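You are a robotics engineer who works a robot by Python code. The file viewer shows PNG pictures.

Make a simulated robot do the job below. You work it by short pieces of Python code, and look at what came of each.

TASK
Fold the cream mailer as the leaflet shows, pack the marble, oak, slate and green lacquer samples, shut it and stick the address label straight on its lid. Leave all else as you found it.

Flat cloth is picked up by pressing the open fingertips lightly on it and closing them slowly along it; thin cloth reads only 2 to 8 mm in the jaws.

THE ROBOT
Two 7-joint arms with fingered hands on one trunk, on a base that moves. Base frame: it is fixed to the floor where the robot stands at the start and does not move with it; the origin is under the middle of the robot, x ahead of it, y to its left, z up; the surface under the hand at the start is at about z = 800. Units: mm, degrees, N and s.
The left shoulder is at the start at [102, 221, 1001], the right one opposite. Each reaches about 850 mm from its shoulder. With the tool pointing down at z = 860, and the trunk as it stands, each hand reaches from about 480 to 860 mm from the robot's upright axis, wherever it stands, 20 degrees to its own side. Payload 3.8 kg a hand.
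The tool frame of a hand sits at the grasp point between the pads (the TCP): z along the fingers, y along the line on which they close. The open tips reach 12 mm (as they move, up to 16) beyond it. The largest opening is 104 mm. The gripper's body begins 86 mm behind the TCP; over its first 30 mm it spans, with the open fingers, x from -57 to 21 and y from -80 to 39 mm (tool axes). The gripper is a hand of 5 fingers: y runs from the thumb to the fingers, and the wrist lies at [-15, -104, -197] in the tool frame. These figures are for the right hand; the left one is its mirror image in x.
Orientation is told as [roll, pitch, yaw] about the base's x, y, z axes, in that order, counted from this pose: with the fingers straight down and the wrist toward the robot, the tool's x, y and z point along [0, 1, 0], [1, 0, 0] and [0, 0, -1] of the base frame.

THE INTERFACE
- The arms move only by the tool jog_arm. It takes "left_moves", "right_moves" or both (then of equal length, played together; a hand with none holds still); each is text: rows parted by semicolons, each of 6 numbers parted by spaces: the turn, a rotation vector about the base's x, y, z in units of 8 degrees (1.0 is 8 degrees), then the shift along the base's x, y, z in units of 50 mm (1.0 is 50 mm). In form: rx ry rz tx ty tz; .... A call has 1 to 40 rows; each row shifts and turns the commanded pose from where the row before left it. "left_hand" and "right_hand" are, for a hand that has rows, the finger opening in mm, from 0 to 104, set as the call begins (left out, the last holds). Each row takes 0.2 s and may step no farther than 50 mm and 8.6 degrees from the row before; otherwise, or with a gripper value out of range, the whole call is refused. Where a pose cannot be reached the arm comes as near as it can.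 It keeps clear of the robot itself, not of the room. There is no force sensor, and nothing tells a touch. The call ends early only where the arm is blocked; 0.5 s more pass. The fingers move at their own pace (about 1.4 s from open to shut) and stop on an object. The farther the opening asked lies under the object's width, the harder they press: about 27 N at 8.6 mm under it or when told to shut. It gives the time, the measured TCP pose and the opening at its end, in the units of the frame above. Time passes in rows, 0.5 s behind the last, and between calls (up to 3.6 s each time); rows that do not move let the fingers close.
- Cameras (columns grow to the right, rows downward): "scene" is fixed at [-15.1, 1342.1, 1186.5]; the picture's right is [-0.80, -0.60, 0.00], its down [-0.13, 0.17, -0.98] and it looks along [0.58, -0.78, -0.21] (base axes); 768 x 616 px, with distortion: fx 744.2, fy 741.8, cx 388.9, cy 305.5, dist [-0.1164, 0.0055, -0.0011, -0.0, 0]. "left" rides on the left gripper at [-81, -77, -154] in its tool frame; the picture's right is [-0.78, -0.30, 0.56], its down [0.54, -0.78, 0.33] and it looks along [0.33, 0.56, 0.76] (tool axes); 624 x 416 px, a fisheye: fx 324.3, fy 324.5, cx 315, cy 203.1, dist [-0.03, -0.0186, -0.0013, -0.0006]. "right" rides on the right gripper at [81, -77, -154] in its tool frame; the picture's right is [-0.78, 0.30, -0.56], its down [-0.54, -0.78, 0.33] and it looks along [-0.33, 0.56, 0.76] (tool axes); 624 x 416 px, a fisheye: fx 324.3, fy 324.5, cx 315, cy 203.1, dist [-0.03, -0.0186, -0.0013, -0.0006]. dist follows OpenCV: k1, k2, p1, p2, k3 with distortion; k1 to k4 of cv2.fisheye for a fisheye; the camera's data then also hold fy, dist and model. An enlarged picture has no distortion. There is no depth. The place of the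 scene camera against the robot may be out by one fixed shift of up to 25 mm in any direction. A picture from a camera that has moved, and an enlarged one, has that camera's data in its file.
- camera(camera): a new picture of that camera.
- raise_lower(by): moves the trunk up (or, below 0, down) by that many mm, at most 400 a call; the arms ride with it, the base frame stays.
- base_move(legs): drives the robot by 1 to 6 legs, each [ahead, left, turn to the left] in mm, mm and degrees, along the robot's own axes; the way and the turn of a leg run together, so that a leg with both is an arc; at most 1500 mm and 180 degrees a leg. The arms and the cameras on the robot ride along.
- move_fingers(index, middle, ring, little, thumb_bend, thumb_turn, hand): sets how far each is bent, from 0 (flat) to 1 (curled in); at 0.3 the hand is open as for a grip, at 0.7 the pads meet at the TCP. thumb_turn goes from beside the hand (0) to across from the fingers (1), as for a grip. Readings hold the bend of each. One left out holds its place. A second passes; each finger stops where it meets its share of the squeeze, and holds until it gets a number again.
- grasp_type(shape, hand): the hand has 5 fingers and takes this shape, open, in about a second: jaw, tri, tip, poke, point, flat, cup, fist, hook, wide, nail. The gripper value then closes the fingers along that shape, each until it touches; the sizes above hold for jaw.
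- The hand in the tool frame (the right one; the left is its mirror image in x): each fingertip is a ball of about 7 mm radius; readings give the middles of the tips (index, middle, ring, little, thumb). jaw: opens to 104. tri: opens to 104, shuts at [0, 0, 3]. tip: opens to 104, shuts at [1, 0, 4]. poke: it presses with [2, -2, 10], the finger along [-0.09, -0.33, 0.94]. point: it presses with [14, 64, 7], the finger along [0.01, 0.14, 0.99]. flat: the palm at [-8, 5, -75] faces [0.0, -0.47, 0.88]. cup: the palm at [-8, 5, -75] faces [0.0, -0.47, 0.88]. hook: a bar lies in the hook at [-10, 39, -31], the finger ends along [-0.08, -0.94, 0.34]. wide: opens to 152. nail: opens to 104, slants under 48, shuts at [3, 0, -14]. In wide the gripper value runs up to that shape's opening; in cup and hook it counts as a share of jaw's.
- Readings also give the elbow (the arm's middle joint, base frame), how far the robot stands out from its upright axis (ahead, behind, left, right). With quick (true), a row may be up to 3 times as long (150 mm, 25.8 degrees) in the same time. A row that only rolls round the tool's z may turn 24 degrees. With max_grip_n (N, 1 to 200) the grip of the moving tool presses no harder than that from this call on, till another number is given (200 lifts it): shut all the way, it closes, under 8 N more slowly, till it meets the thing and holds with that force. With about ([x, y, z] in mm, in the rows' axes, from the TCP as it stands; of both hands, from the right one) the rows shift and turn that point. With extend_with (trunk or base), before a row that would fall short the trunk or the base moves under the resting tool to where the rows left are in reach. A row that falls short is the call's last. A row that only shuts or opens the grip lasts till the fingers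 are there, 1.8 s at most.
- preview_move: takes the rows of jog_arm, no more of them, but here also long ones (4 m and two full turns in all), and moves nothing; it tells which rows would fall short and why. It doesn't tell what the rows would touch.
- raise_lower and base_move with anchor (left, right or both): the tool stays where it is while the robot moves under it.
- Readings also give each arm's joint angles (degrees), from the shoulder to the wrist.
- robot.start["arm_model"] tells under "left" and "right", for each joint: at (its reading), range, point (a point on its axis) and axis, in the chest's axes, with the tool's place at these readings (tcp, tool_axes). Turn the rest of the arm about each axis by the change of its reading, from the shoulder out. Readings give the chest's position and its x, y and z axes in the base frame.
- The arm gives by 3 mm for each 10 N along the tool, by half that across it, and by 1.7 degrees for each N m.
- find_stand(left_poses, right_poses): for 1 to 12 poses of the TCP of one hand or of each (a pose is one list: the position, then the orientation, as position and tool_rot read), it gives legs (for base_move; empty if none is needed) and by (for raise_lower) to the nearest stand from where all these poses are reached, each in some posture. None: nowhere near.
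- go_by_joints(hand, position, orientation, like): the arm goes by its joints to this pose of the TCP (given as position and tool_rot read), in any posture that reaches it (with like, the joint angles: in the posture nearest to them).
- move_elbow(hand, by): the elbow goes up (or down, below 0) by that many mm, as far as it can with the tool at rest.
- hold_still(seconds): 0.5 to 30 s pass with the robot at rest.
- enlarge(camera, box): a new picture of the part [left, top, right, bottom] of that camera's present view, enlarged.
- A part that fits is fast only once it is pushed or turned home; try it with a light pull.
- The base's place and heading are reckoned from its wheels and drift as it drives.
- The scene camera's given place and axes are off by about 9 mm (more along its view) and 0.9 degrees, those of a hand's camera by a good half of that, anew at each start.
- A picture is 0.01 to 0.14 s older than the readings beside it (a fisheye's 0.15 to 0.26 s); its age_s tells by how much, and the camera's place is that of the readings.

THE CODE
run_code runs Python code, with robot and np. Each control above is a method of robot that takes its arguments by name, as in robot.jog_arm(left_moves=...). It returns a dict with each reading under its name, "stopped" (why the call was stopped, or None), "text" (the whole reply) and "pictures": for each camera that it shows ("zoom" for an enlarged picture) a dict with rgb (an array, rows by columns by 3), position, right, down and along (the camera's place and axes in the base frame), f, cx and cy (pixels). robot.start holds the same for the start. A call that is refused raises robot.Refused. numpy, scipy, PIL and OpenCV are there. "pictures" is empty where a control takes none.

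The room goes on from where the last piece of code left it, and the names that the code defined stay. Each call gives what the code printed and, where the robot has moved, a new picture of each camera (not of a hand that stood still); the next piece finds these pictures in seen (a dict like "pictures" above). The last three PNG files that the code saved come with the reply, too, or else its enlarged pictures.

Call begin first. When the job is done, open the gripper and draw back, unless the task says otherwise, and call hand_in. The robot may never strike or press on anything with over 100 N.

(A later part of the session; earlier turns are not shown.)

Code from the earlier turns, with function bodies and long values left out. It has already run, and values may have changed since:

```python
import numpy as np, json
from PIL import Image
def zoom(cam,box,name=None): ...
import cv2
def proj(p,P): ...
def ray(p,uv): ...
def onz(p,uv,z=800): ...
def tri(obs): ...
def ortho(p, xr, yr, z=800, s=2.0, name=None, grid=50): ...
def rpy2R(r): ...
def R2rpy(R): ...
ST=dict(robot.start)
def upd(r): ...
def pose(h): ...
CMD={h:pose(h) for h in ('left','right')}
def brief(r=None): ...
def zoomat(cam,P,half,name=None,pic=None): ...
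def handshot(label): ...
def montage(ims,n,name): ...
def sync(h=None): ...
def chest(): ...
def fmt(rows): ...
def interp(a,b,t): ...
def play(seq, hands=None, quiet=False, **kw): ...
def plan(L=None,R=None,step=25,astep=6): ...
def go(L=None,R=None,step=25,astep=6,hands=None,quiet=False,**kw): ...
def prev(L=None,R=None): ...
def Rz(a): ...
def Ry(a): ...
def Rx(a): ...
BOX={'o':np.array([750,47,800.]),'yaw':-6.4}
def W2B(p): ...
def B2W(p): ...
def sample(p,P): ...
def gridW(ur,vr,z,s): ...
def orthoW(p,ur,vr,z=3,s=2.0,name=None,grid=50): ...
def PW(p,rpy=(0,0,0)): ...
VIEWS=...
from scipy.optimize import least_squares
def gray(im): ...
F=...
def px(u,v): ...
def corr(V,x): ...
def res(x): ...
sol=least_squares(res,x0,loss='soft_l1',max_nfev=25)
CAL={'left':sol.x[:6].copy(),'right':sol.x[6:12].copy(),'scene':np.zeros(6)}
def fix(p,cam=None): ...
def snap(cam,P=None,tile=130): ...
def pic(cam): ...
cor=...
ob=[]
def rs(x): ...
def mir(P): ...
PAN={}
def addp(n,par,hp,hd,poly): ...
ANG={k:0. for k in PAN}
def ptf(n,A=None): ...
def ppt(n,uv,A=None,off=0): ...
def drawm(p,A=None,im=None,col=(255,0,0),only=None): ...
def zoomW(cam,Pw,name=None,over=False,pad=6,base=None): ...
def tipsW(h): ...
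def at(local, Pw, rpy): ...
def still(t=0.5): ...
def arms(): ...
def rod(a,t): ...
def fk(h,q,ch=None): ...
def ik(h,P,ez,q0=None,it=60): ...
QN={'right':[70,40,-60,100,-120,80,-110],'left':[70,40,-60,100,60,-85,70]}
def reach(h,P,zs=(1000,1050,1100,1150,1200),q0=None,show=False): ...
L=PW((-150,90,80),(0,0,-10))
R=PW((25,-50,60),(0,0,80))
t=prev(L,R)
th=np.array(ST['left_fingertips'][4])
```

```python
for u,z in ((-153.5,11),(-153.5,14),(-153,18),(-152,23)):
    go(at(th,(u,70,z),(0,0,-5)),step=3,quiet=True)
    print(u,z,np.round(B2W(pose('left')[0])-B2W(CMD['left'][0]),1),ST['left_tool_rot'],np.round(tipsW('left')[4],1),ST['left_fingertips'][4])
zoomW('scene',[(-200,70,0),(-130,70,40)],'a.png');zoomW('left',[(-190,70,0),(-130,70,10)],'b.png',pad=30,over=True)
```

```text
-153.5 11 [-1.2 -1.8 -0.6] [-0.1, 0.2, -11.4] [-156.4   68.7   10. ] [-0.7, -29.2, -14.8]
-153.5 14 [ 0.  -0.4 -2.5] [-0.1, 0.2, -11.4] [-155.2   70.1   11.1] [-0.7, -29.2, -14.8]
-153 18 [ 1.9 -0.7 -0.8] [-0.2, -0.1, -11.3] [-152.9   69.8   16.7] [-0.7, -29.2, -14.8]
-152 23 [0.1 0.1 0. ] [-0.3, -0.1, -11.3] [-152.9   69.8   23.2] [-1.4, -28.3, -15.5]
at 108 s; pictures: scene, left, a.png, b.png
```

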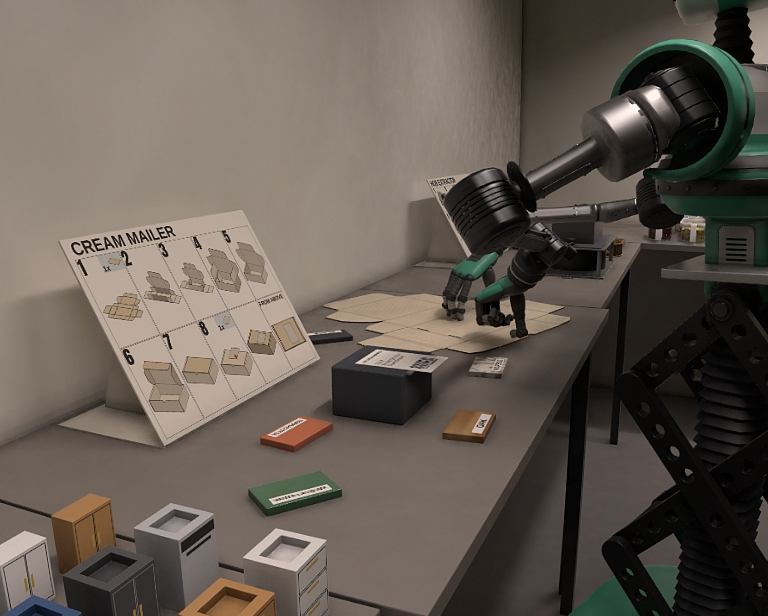

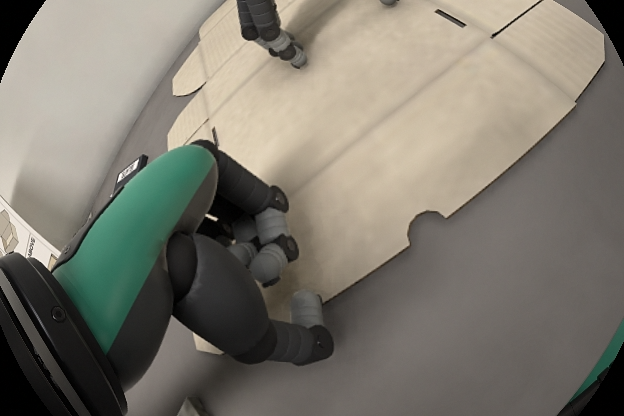

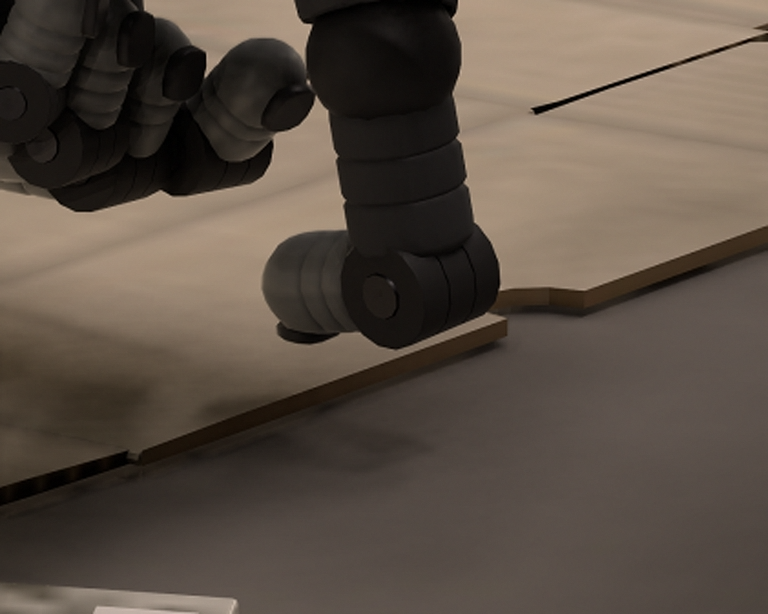

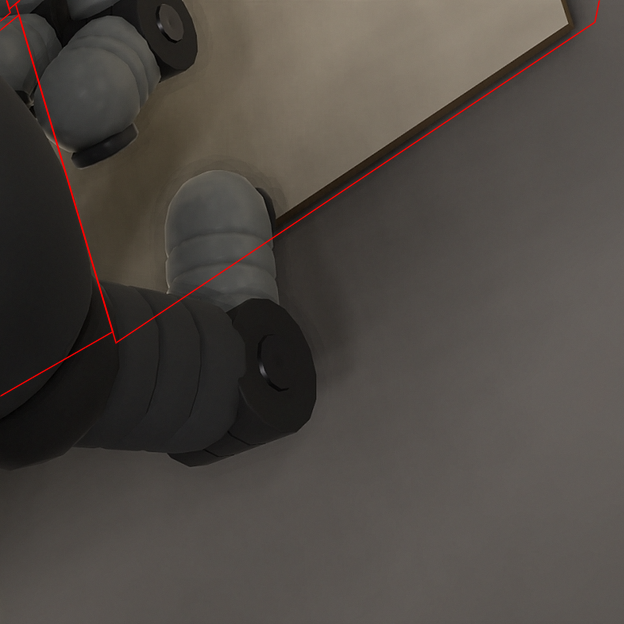

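```python
def T(u,z,v=70,rpy=(0,0,-5)): return at(th,(u,v,z),rpy)
go([T(-166,23),T(-166,9)],step=8,quiet=True)
go([T(-153,8.5)],step=3,quiet=True); print(np.round(tipsW('left')[4],1),ST['left_fingertips'][4])
zoomW('scene',[(-200,70,0),(-130,70,40)],'a.png')
go([T(-152.5,14),T(-151.5,20),T(-149.5,27)],step=4,quiet=True); print(np.round(tipsW('left')[4],1),ST['left_fingertips'][4])
zoomW('scene',[(-200,70,0),(-130,70,40)],'b.png')
```

```text
[-156.8   68.4    9.3] [-1.2, -29.3, -14.9]
[-151.8   70.6   23.6] [-1.1, -28.9, -14.4]
at 112 s; pictures: scene, a.png, b.png
```

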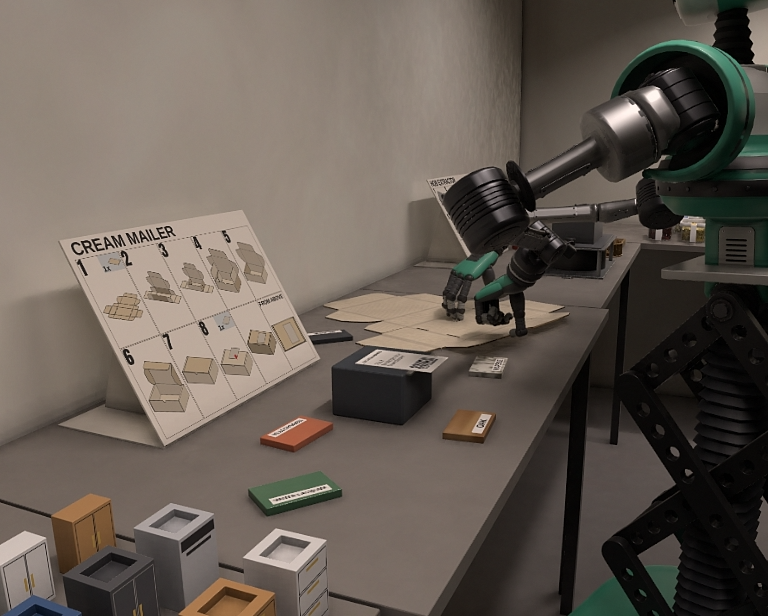

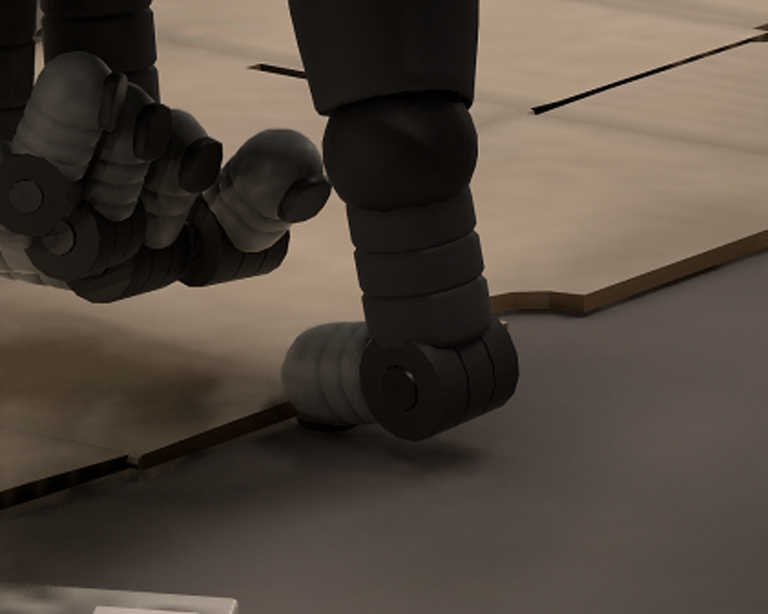

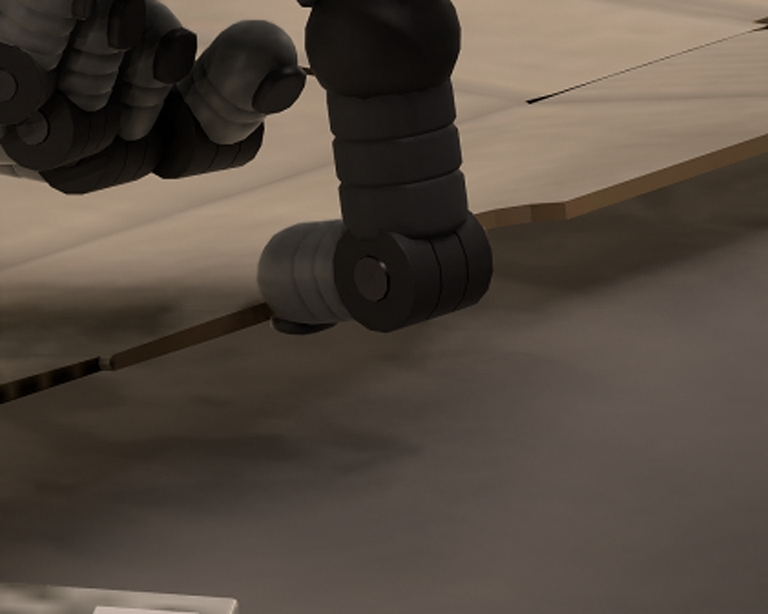

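```python
def arcF(a,r,h=-73): return T(h-r*np.cos(np.radians(a)),2+r*np.sin(np.radians(a)))
go([arcF(a,r) for a,r in ((24,79.5),(30,79),(36,78.5),(42,78),(48,78))],step=5,quiet=True); print(np.round(tipsW('left')[4],1),ST['left_fingertips'][4])
reg=[(-170,180,0),(-60,180,90),(-170,-180,0),(-60,-180,90)]
zoomW('scene',reg,'a.png')
go([arcF(45,95)],step=5,quiet=True); still(1)
zoomW('scene',reg,'b.png')
```

```text
[-128.6   71.5   57.1] [-0.3, -29.6, -13.9]
at 117 s; pictures: scene, left, a.png, b.png
```

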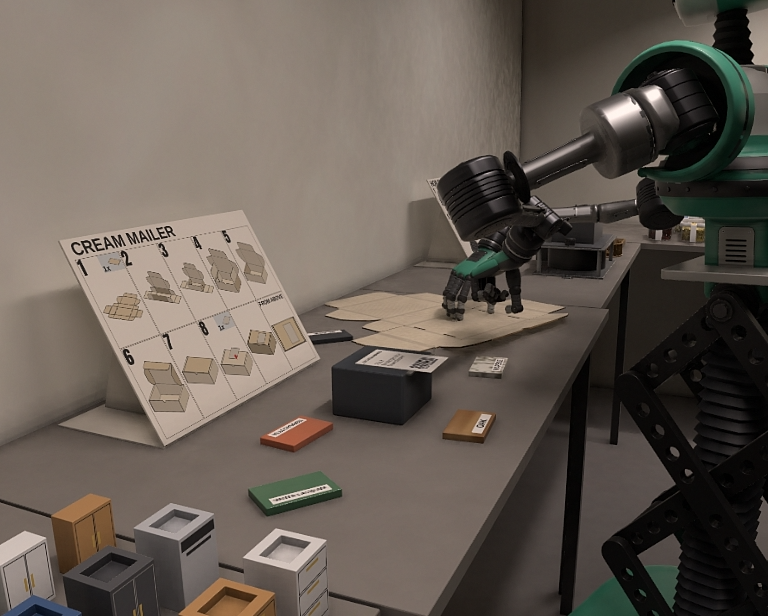

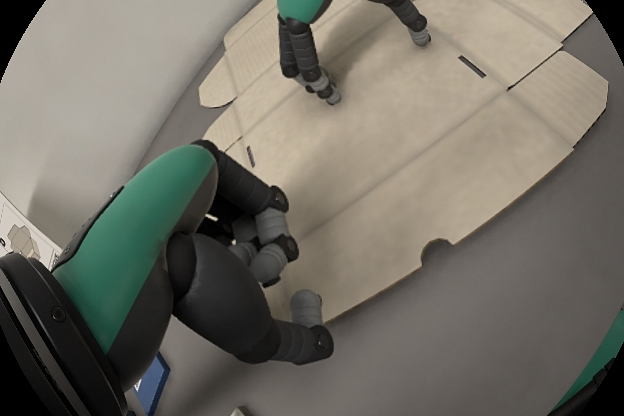

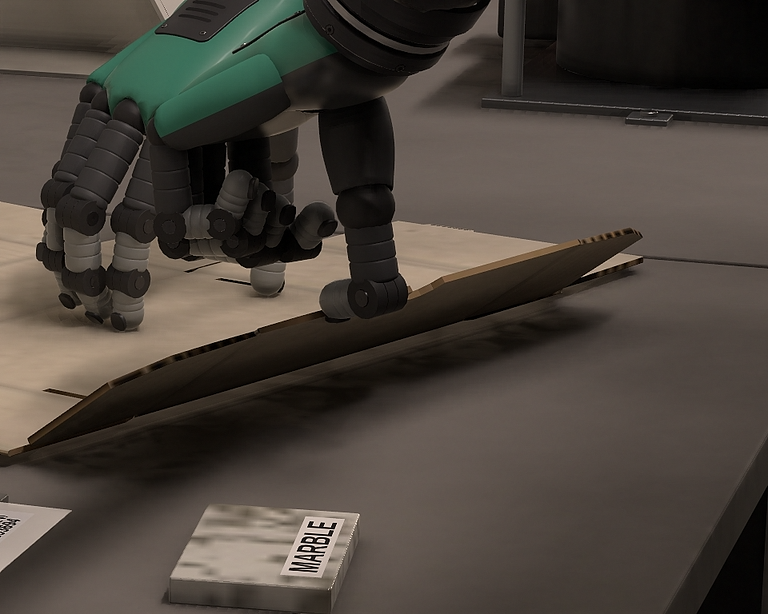

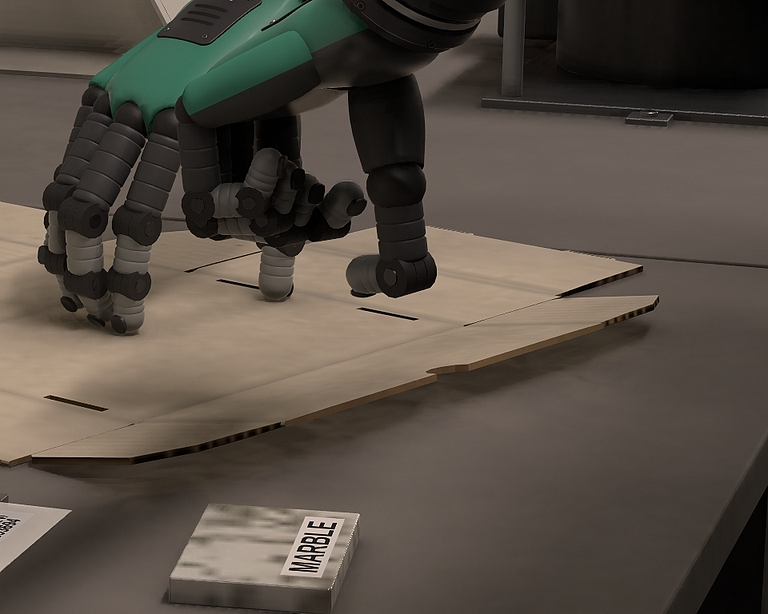

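```python
Bsave=dict(BOX); BOX.update(o=np.array([750,47,800.]),yaw=-6.4)
def res2(x): return np.r_[res(x),(x[12]-3.0)/0.15]
sol=least_squares(res2,sol.x,loss='soft_l1',max_nfev=12); print(np.round(sol.x[:13],2))
CAL['left']=sol.x[:6].copy(); CAL['right']=sol.x[6:12].copy()
pts=sol.x[13:13+2*len(F)].reshape(-1,2); c=pts[:4].mean(0)
BOX.update(o=W2B([c[0],c[1],0]),yaw=-6.21); print(BOX,pts[12]-pts[14]); BOX0=dict(BOX)
ob=[(d,W2B([u,v,3])) for (d,_),(_,(u,v)) in zip(ob,cor)]
s2=least_squares(rs,CAL['scene']); CAL['scene']=s2.x; print(np.round(s2.x,2))
for q in PAN.values(): q['poly'][:,2]=1.5; q['hp'][2]=1.5
def ppt(n,uv,A=None,off=0):
    Rm,t=ptf(n,A); return Rm@np.array([uv[0],uv[1],1.5+off])+t
def fitpts(obs,params,verbose=True):
    # obs: (picture,pixel,panel,(u,v)[,off]); params: names of angles and/or 'pose'
    names=[p for p in params if p!='pose']; B0=dict(BOX); hp='pose' in params
    def setx(x):
        for n,a in zip(names,x): ANG[n]=float(a)
        if hp: BOX.update(o=B0['o']+Rz(B0['yaw'])@np.array([x[-3],x[-2],0]),yaw=B0['yaw']+x[-1])
    def f(x):
        setx(x); out=[]
        for o in obs:
            P=W2B(ppt(o[2],o[3],off=o[4] if len(o)>4 else 0)); d=ray(o[0],o[1]); out+=list(np.cross(P-o[0]['position'],d))
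        return np.r_[out,(x-x0)*0.005]
    x0=np.array([ANG[n] for n in names]+([0,0,0] if hp else []),float)
    s=least_squares(f,x0); r=f(s.x)[:3*len(obs)].reshape(-1,3)
    if verbose: print({n:round(ANG[n],1) for n in names},'pose',np.round(s.x[-3:],1) if hp else '', 'res',np.round(np.linalg.norm(r,axis=1),1))
def slots(pics,apply=True,m=14):
    A=[];Bq=[]
    for p in pics:
        for u,v in ((41,107),(-41,107),(41,-107),(-41,-107)):
            s=3.; g=sample(p,W2B(gridW((u-16-m,u+16+m),(v-3-m,v+3+m),3,s))).astype(np.float32).mean(2)
            Tm=np.ones((int(40*s),int(13*s)),np.float32); Tm[int(4*s):int(36*s),int(4*s):int(9*s)]=0; Tm=cv2.GaussianBlur(Tm,(0,0),2)
            c=cv2.matchTemplate(g,Tm,cv2.TM_CCOEFF_NORMED); _,mx,_,(i,j)=cv2.minMaxLoc(c)
            uu=u+16+m-(j+Tm.shape[0]/2)/s; vv=v+3+m-(i+Tm.shape[1]/2)/s
            if mx>0.75: A.append((u,v)); Bq.append((uu,vv)); print(p['cam'],(u,v),'%.1f %.1f c=%.2f'%(uu-u,vv-v,mx))
    if len(A)<2: print('too few slots'); return
    A=np.array(A,float);Bq=np.array(Bq)
    f=lambda x:np.r_[(A@Rz(x[2])[:2,:2].T+x[:2]-Bq).ravel(),x[2]*0.05]
    x=least_squares(f,np.zeros(3)).x; print('shift',np.round(x,2))
    if apply: BOX.update(o=W2B([x[0],x[1],0]),yaw=BOX['yaw']+x[2])
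pl,pr=snap('left'),snap('right'); slots([pl,pr])
ANG['F']=14
zoomW('scene',reg,'a.png',over=True)
Image.fromarray(np.hstack([drawm(pl),drawm(pr)])).save('b.png')
```

```text
[ 5.24  0.61  3.31 -0.16  0.15  0.18 -2.79 -1.21 -1.89 -0.54 -0.47  0.04
  2.95]
{'o': array([739.07896217,  47.01575714, 800.        ]), 'yaw': -6.21} [ -1.89157966 538.9727269 ]
[ -9.38   3.7  -37.85  -0.64   0.12   0.41]
left (-41, -107) 4.3 2.2 c=0.91
right (41, 107) 10.0 -4.5 c=0.89
right (-41, 107) 10.0 -0.8 c=0.83
right (-41, -107) 3.0 -0.2 c=0.93
shift [ 6.82 -1.51 -1.88]
at 117 s; pictures: a.png, b.png
```

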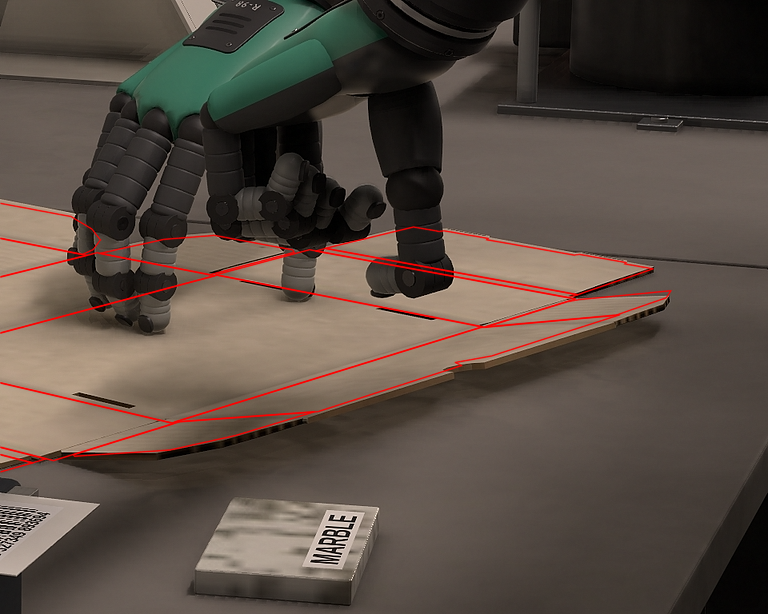

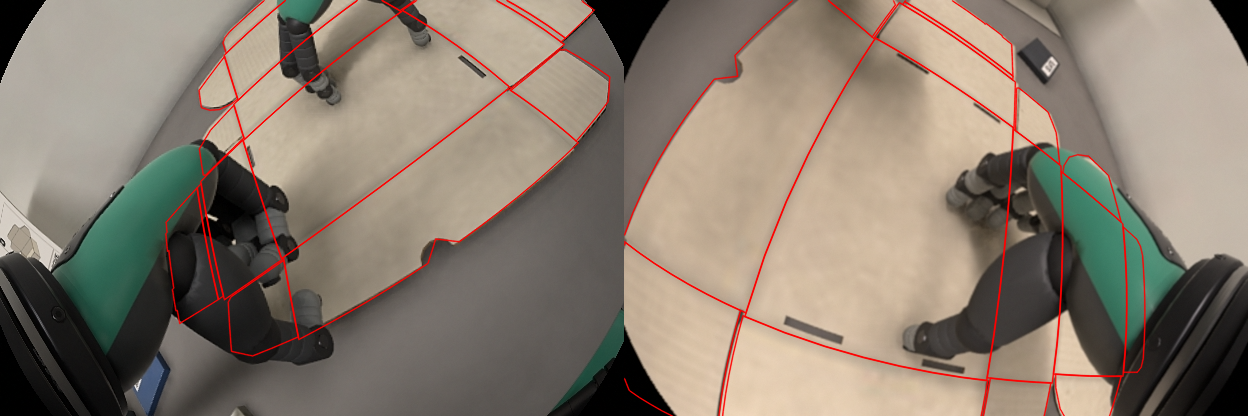

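```python
def wallF(a,r,off=9,v=80,pitch=0,yaw=-5):
    a=np.radians(a); return at(th,(-77-r*np.cos(a)-off*np.sin(a),v,max(9.5,1.5+r*np.sin(a)-off*np.cos(a))),(0,pitch,yaw))
sync('left')
go([T(-168,50,80),T(-168,10,80)],step=15,quiet=True)
go([T(-150,9.5,80),wallF(18,69),wallF(30,67),wallF(45,67,pitch=-5),wallF(60,67,pitch=-10),wallF(75,67,pitch=-15),wallF(90,67,pitch=-15)],step=6)
reg=[(-170,180,0),(20,180,110),(-170,-180,0),(20,-180,110)]
ANG['F']=90
zoomW('scene',reg,'a.png',over=True)
```

```text
t=123.8 stop=None
 l p=[700.4, 131.8, 860.8] rot=[0.1, -15.1, -13.0] w=17.6 err=[-1.3  1.7 -0. ] aerr=[ 0.1 -0.1  0.1]
 r p=[759.8, -3.9, 814.5] rot=[-0.3, -0.5, 73.6] w=82.8 err=[1.  1.6 4.5] aerr=[ 0.4 -0.4 -0.2]
at 124 s; pictures: scene, left, a.png
```

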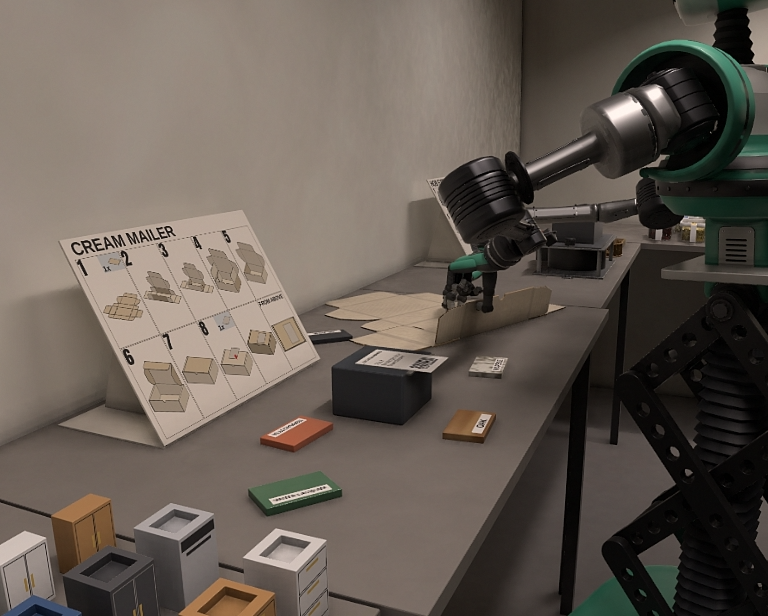

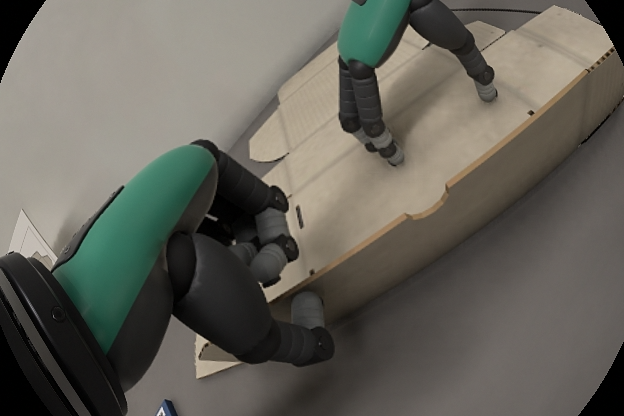

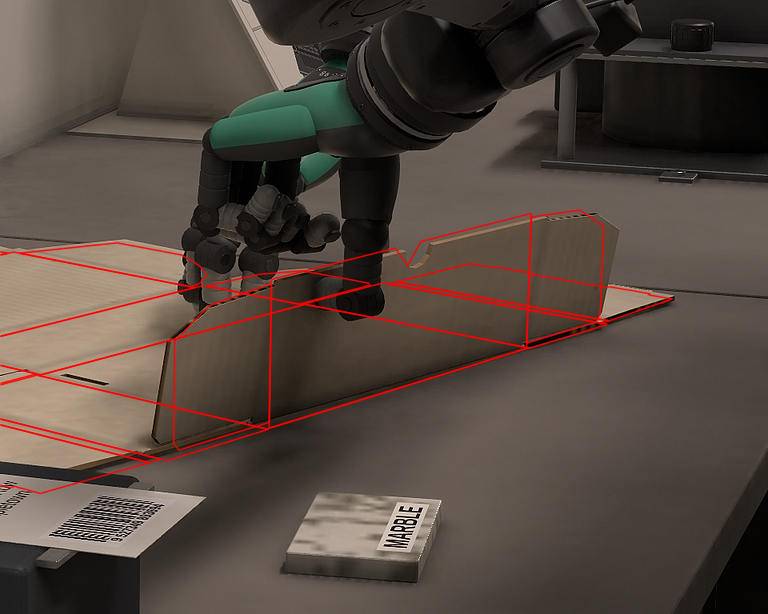

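```python
pl,pr=snap('left'),snap('right'); slots([pl,pr],m=22)
ANG['F']=80
zoomW('scene',[(-160,270,0),(380,-100,0),(380,100,0),(-160,-270,0)],'a.png',True)
Image.fromarray(np.hstack([drawm(pl),drawm(pr)])).save('b.png'); print(BOX,tipsW('right'),ST['right_fingertips'])
```

```text
left (41, 107) 10.7 2.5 c=0.95
right (41, 107) 8.3 0.8 c=0.95
right (-41, 107) 8.7 4.2 c=0.90
right (41, -107) 2.0 -1.2 c=0.92
right (-41, -107) 2.7 1.5 c=0.91
shift [ 5.81  1.83 -1.78]
{'o': array([751.70553117,  45.7740809 , 800.        ]), 'yaw': np.float64(-9.870549027913324)} [[ 1.61093849e+01 -6.47947652e-02  1.06808699e+01]
 [ 3.28101203e+01 -9.76725533e-01  1.14769974e+01]
 [ 4.85610255e+01 -3.01404418e+00  1.52583092e+01]
 [ 6.34823828e+01 -3.85047317e+00  3.06447799e+01]
 [ 1.11061638e+01 -9.56201624e+01  1.07783301e+01]] [[5.8, 47.1, 4.2], [-10.9, 48.1, 3.5], [-26.8, 47.9, -0.2], [-41.8, 48.9, -15.5], [-0.1, -48.4, 3.3]]
at 124 s; pictures: a.png, b.png
```

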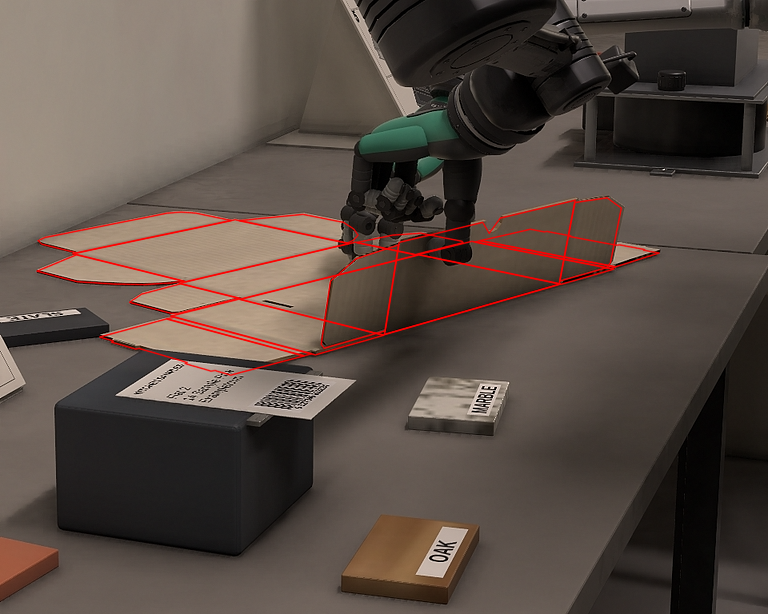

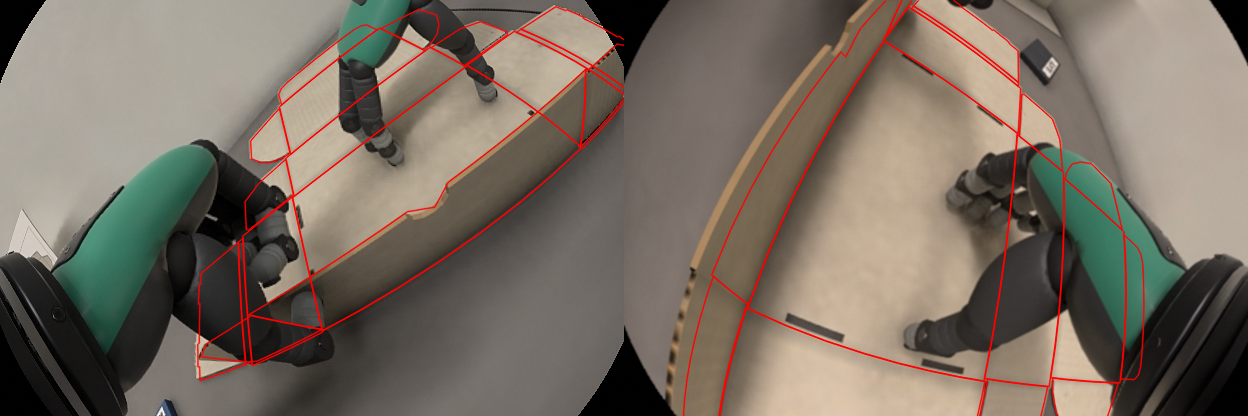

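```python
def shift(h,dW): return (CMD[h][0]+Rz(BOX['yaw'])@np.array(dW,float),CMD[h][1])
go(R=shift('right',(0,0,-3.5)),step=2,quiet=True)
go([wallF(68,67,pitch=-15,v=80),wallF(68,67,pitch=-15,v=62,yaw=-15)],step=8,quiet=True)
go([wallF(a,67,pitch=-15,v=62,yaw=-15) for a in (80,90,100,110,120)],step=6)
pl,pr=snap('left'),snap('right'); slots([pl,pr],m=22)
ANG['F']=120
zoomW('scene',reg,'a.png',over=True)
go([wallF(a,67,pitch=-15,v=62,yaw=-15) for a in (100,80,65)],step=8,quiet=True); still(1)
ANG['F']=90
zoomW('scene',reg,'b.png',over=True)
```

```text
t=128.8 stop=None
 l p=[737.9, 105.2, 856.6] rot=[0.1, -15.2, -24.6] w=17.5 err=[-1.9  1.5  0.3] aerr=[ 0.  -0.2  0.3]
 r p=[759.5, -2.7, 815.2] rot=[-0.5, -0.6, 73.6] w=82.5 err=[0.7 2.8 8.7] aerr=[ 0.4 -0.6 -0.2]
right (41, 107) -4.0 -2.5 c=0.96
right (41, -107) -3.3 -0.2 c=0.91
shift [-3.67 -1.46  0.18]
at 132 s; pictures: scene, left, a.png, b.png
```

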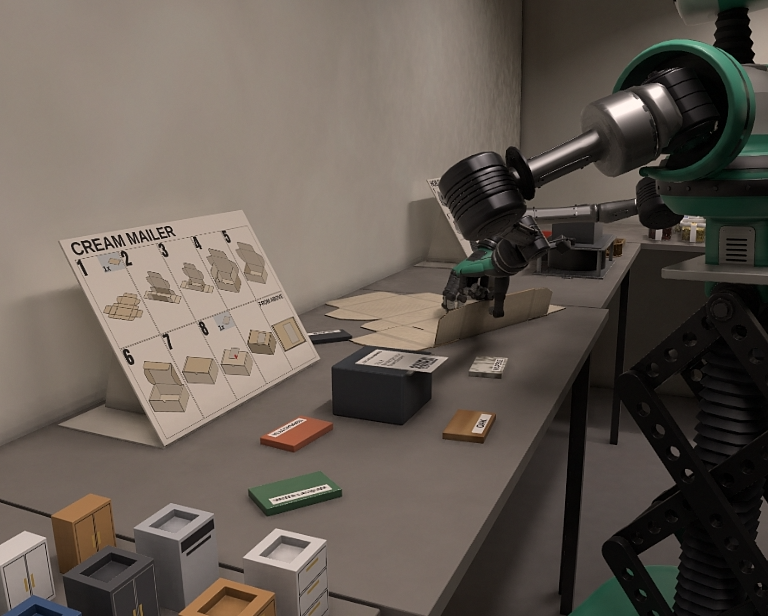

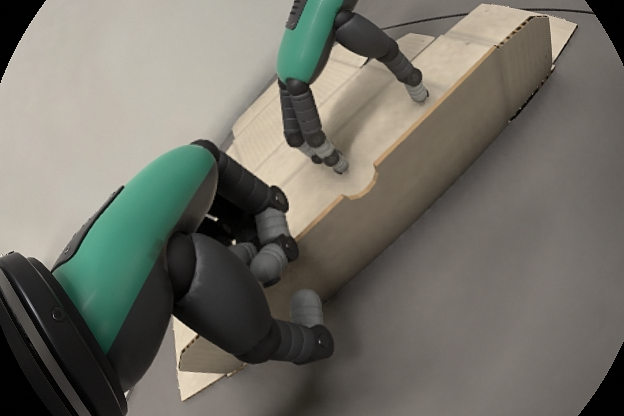

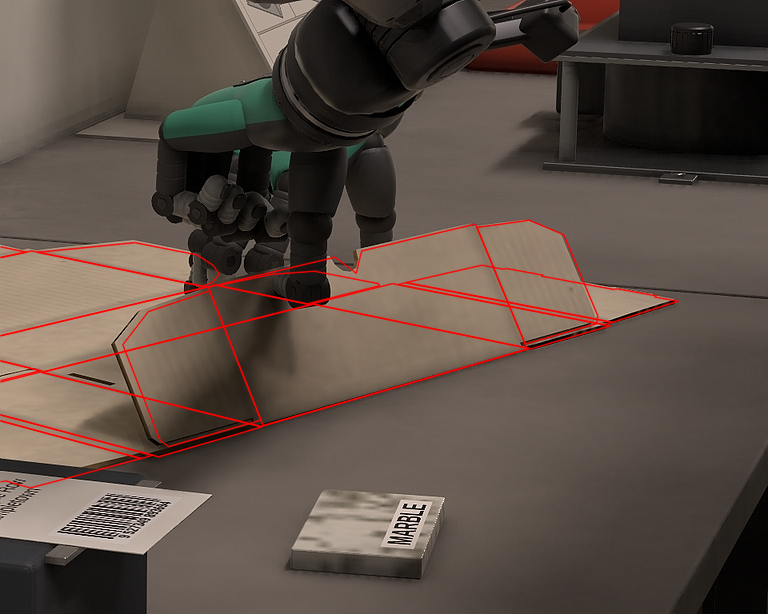

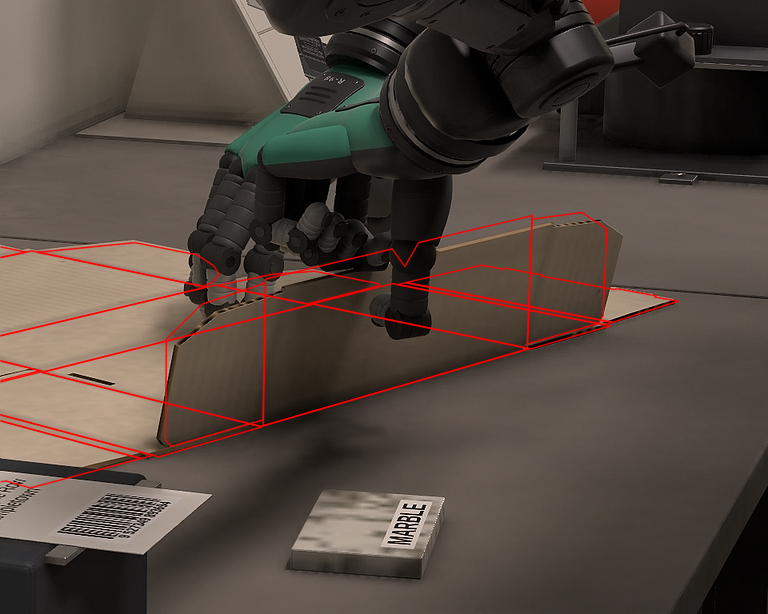

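```python
go([wallF(a,67,pitch=-15,v=62,yaw=-15) for a in (80,95,110,120,130,138)],step=6); still(1.0)
ANG['F']=138
zoomW('scene',reg,'a.png',over=True)
go([wallF(a,68,pitch=-15,v=62,yaw=-15) for a in (120,100,80)]+[wallF(75,110,pitch=-15,v=62,yaw=-15)],step=8,quiet=True); still(2)
ANG['F']=90
zs=zoomW('scene',reg,'b.png',over=True)
```

```text
t=135.7 stop=None
 l p=[752.4, 101.3, 847.3] rot=[0.1, -15.2, -24.5] w=17.4 err=[-1.1  1.5  2. ] aerr=[ 0.  -0.2  0.2]
 r p=[759.4, -2.8, 815.2] rot=[-0.5, -0.8, 73.6] w=81.2 err=[0.6 2.7 8.7] aerr=[ 0.6 -0.7 -0.2]
at 142 s; pictures: scene, left, a.png, b.png
```

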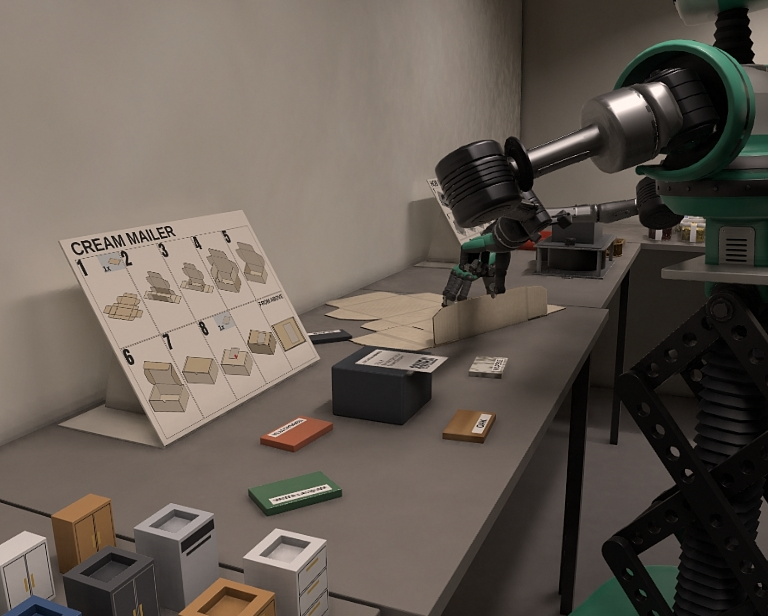

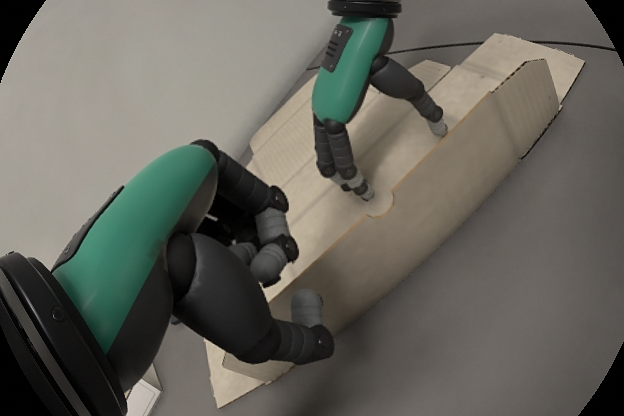

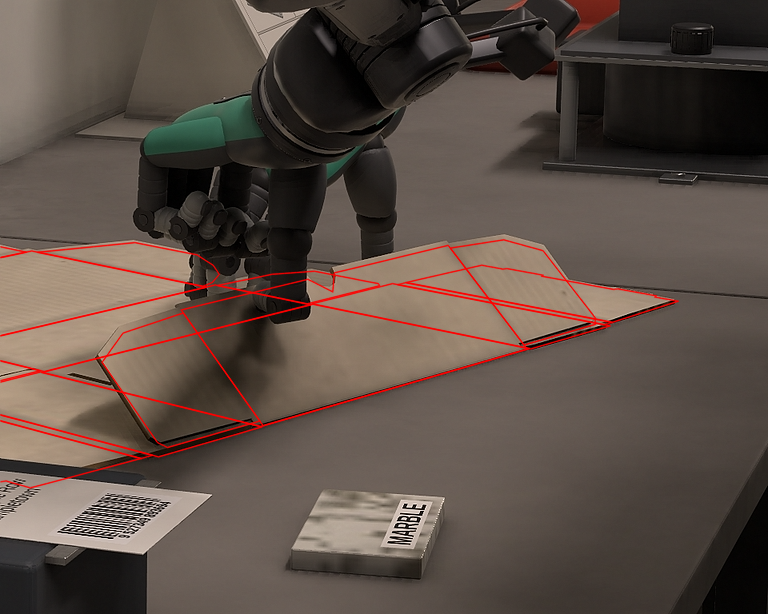

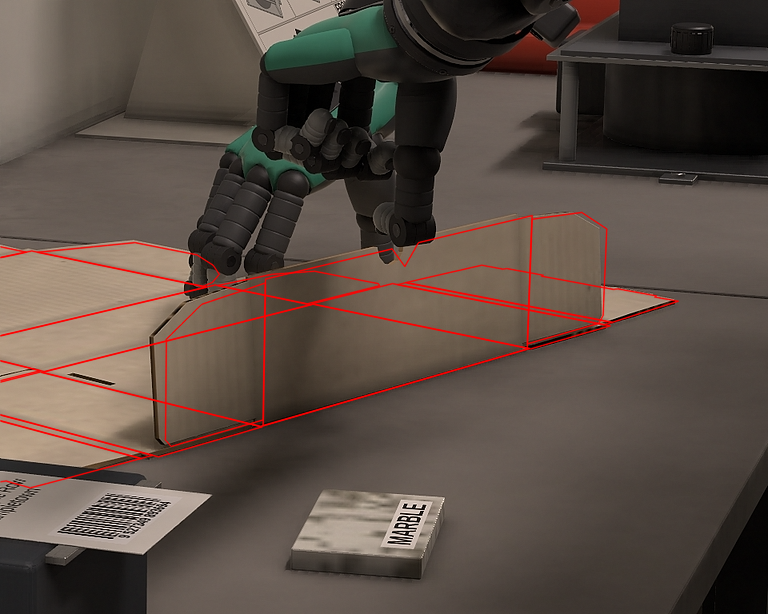

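```python
ANG['F']=95
print(BOX, B2W([219,92,800]), chest())
def maxu(h,v,z,rpy):
    best=None
    for u in range(-60,420,20):
        ok=False
        for ez in (1050,1100,1150):
            q,e,m,pts=ik(h,PW((u,v,z),rpy),ez,QN['left'],it=40)
            if e<2 and m.min()>4: ok=True;break
        if ok: best=u
        elif best is not None: break
    return best
for yaw in (0,-30,-60,-90):
    print(yaw,[maxu('left',v,10,(0,0,yaw)) for v in (100,170,270)],[maxu('left',v,10,(0,-25,yaw)) for v in (100,170,270)],[maxu('right',-v,10,(0,0,-yaw)) for v in (100,170,270)])
# table edge and room wall in the work frame
for p in ([400,370,800],[515,-110,800]): print(B2W(p))
```

```text
{'o': array([747.84264829,  44.96182346, 800.        ]), 'yaw': np.float64(-9.690155638168257)} [-529.2148016   -42.64774869    0.        ] (array([ 205.9,   95.9, 1228.2]), array([[ 9.915e-01,  1.126e-01,  6.480e-02],
       [-1.124e-01,  9.936e-01, -7.200e-03],
       [-6.520e-02, -1.000e-04,  9.979e-01]]))
0 [160, 160, 160] [200, 220, 200] [180, 180, 180]
-30 [140, 140, 120] [180, 160, 140] [160, 160, 160]
-60 [100, 100, 60] [100, 80, 40] [120, 120, 120]
-90 [40, 40, 20] [0, -20, -60] [60, 80, 60]
[-397.59020122  261.85178264    0.        ]
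[-203.43736665 -191.94296924    0.        ]
at 142 s; pictures: none, as the robot has not moved
```

```python
go(R=shift('right',(0,0,12)),step=4,quiet=True); sync('right')
go(shift('left',(0,20,30)),shift('right',(0,-90,110)),quiet=True)
upd(robot.grasp_type(shape='jaw',hand='left')); still(1); sync()
pl,pr=snap('left'),snap('right'); slots([pl,pr]); print(BOX)
Bnow=dict(BOX)
for o,yw in (((640,0),-30),((650,10),-25)):
    BOX.update(o=np.array([o[0],o[1],800.]),yaw=yw); print(o,yw)
    reach('left',PW((-77,60,55),(0,0,0)),q0=QN['left'])
    reach('right',PW((245,-148,0),(0,0,90)),q0=QN['left'])
    reach('right',PW((230,-148,90),(0,0,90)),q0=QN['left'])
    reach('right',PW((245,-230,0),(0,-10,90)),q0=QN['left'])
    reach('right',PW((100,-205,70),(0,-10,90)),q0=QN['left'])
    reach('right',PW((30,-205,50),(0,0,90)),q0=QN['left'])
    reach('left',PW((0,40,10),(0,0,-60)),q0=QN['left'])
    reach('left',PW((0,210,10),(0,0,-80)),q0=QN['left'])
BOX.update(Bnow)
Image.fromarray(np.hstack([drawm(pl),drawm(pr)])).save('b.png')
ortho(fix(VIEWS[1]),(350,1200),(-800,400),s=0.9,name='a.png')
```

```text
left (41, 107) 1.3 2.8 c=0.94
left (41, -107) 0.7 2.2 c=0.97
right (41, 107) 2.3 2.2 c=0.95
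right (-41, 107) 2.0 2.5 c=0.78
right (41, -107) 1.3 1.2 c=0.97
shift [ 1.44  2.27 -0.24]
{'o': array([749.64744163,  46.95726577, 800.        ]), 'yaw': np.float64(-9.93214358520486)}
(640, 0) -30
l  1000:j4/19 1050:j4/19 1100:j4/18 1150:j4/19 1200:j4/19
r  1000:x17 1050:j6/32 1100:j4/35 1150:j5/9 1200:j5/-63
r  1000:x17 1050:j6/28 1100:j6/43 1150:j5/51 1200:j5/27
r  1000:x12 1050:j6/27 1100:j4/29 1150:j5/-28 1200:x3
r  1000:j6/35 1050:j4/45 1100:j4/45 1150:j5/44 1200:j5/26
r  1000:j4/29 1050:j4/29 1100:j4/29 1150:j4/29 1200:j4/29
l  1000:j2/44 1050:j2/52 1100:j2/54 1150:j3/39 1200:j3/21
l  1000:j6/11 1050:j6/31 1100:j6/43 1150:j5/31 1200:j5/0
(650, 10) -25
l  1000:j4/18 1050:j4/18 1100:j4/18 1150:j4/18 1200:j4/18
r  1000:x24 1050:x8 1100:x5 1150:x5 1200:x10
r  1000:x27 1050:j6/21 1100:j6/36 1150:j4/44 1200:j5/15
r  1000:x16 1050:x9 1100:x7 1150:x8 1200:x12
r  1000:j6/31 1050:j6/45 1100:j4/53 1150:j5/40 1200:j5/21
r  1000:j6/33 1050:j4/36 1100:j4/36 1150:j4/36 1200:j3/35
l  1000:j2/46 1050:j2/54 1100:j4/54 1150:j3/40 1200:j3/21
l  1000:j6/17 1050:j6/35 1100:j6/47 1150:j5/34 1200:j5/7
at 147 s; pictures: scene, right, left, b.png, a.png
```

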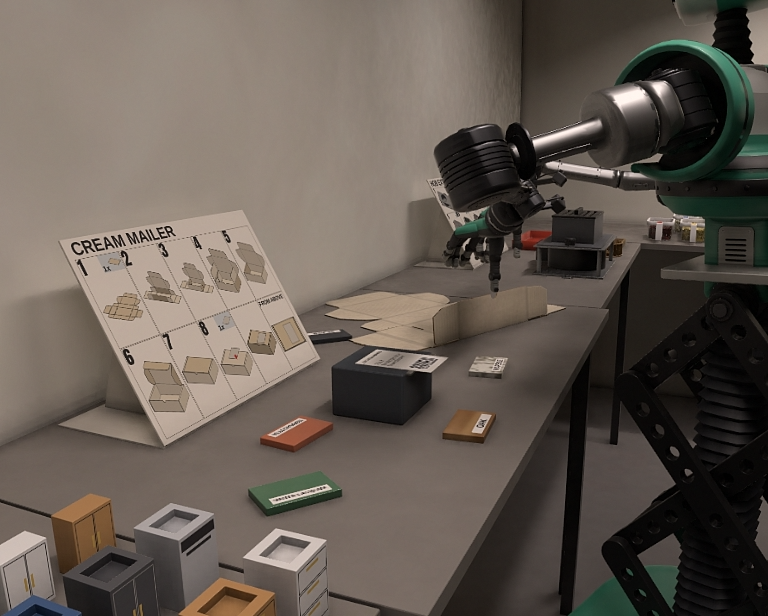

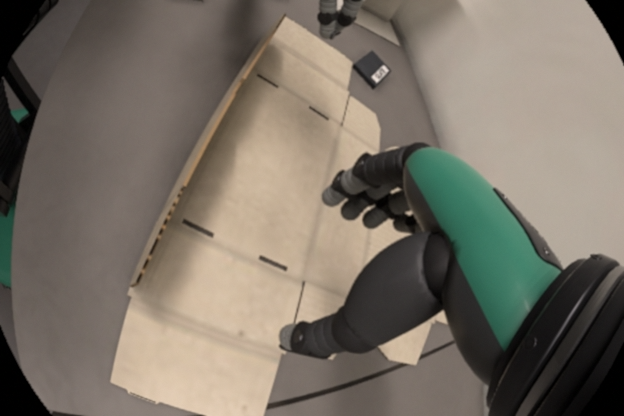

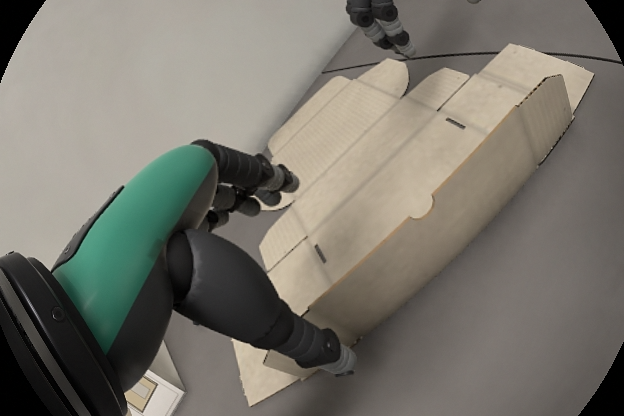

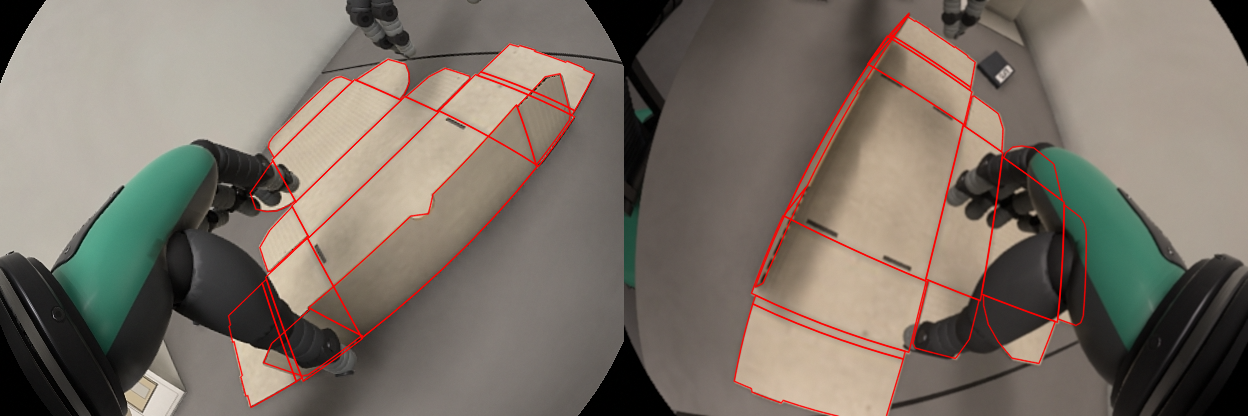

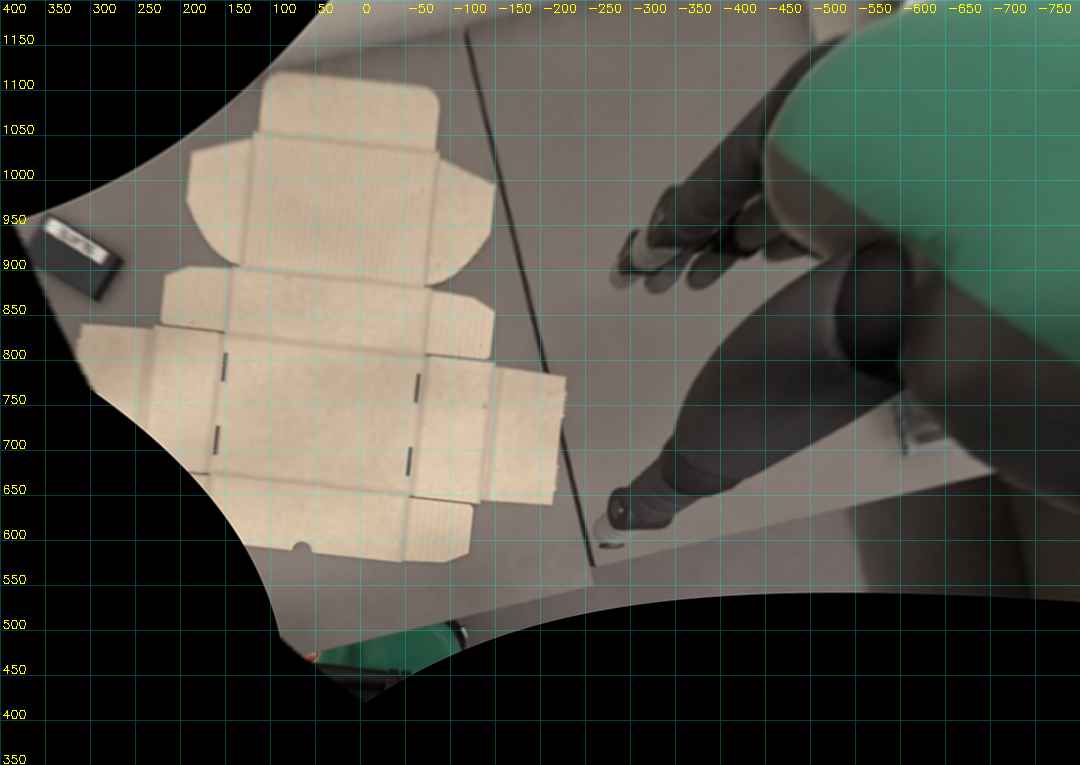

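```python
go(PW((-72,45,120),(0,0,0)),PW((0,-260,150),(0,0,60)),hands={'left':50},quiet=True); still(); sync()
go(PW((-72.5,45,52),(0,0,0)),step=12,quiet=True)
def grip(h,w,n=None,rows=1):
    kw={h+'_moves':'; '.join(['0 0 0 0 0 0']*rows),h+'_hand':w}
    if n: kw['max_grip_n']=n
    r=upd(robot.jog_arm(**kw)); print('grip',h,ST[h+'_grip_width'],r.get('stopped')); return r
grip('left',0,10); brief(); print(tipsW('left'))
zoomW('scene',reg,'a.png',over=True)
```

```text
grip left 0.5 None
t=153.2 stop=None
 l p=[686.6, 103.2, 851.8] rot=[0.1, -0.1, -9.9] w=0.5 err=[ 0.6 -0.6 -0.2] aerr=[ 0.1 -0.1  0. ]
 r p=[704.7, -209.2, 950.1] rot=[-0.2, 0.3, 50.2] w=81.0 err=[-1.  -0.8 -0.3] aerr=[0. 0. 0.]
[[-68.09643183  39.63155172  49.39791293]
 [-68.20375297  56.63373722  48.12741289]
 [-70.11722326  70.92723369  51.24904548]
 [-69.44891541  87.50524574  64.07920063]
 [-80.99755293  44.12570416  48.5832546 ]]
at 153 s; pictures: scene, right, left, a.png
```

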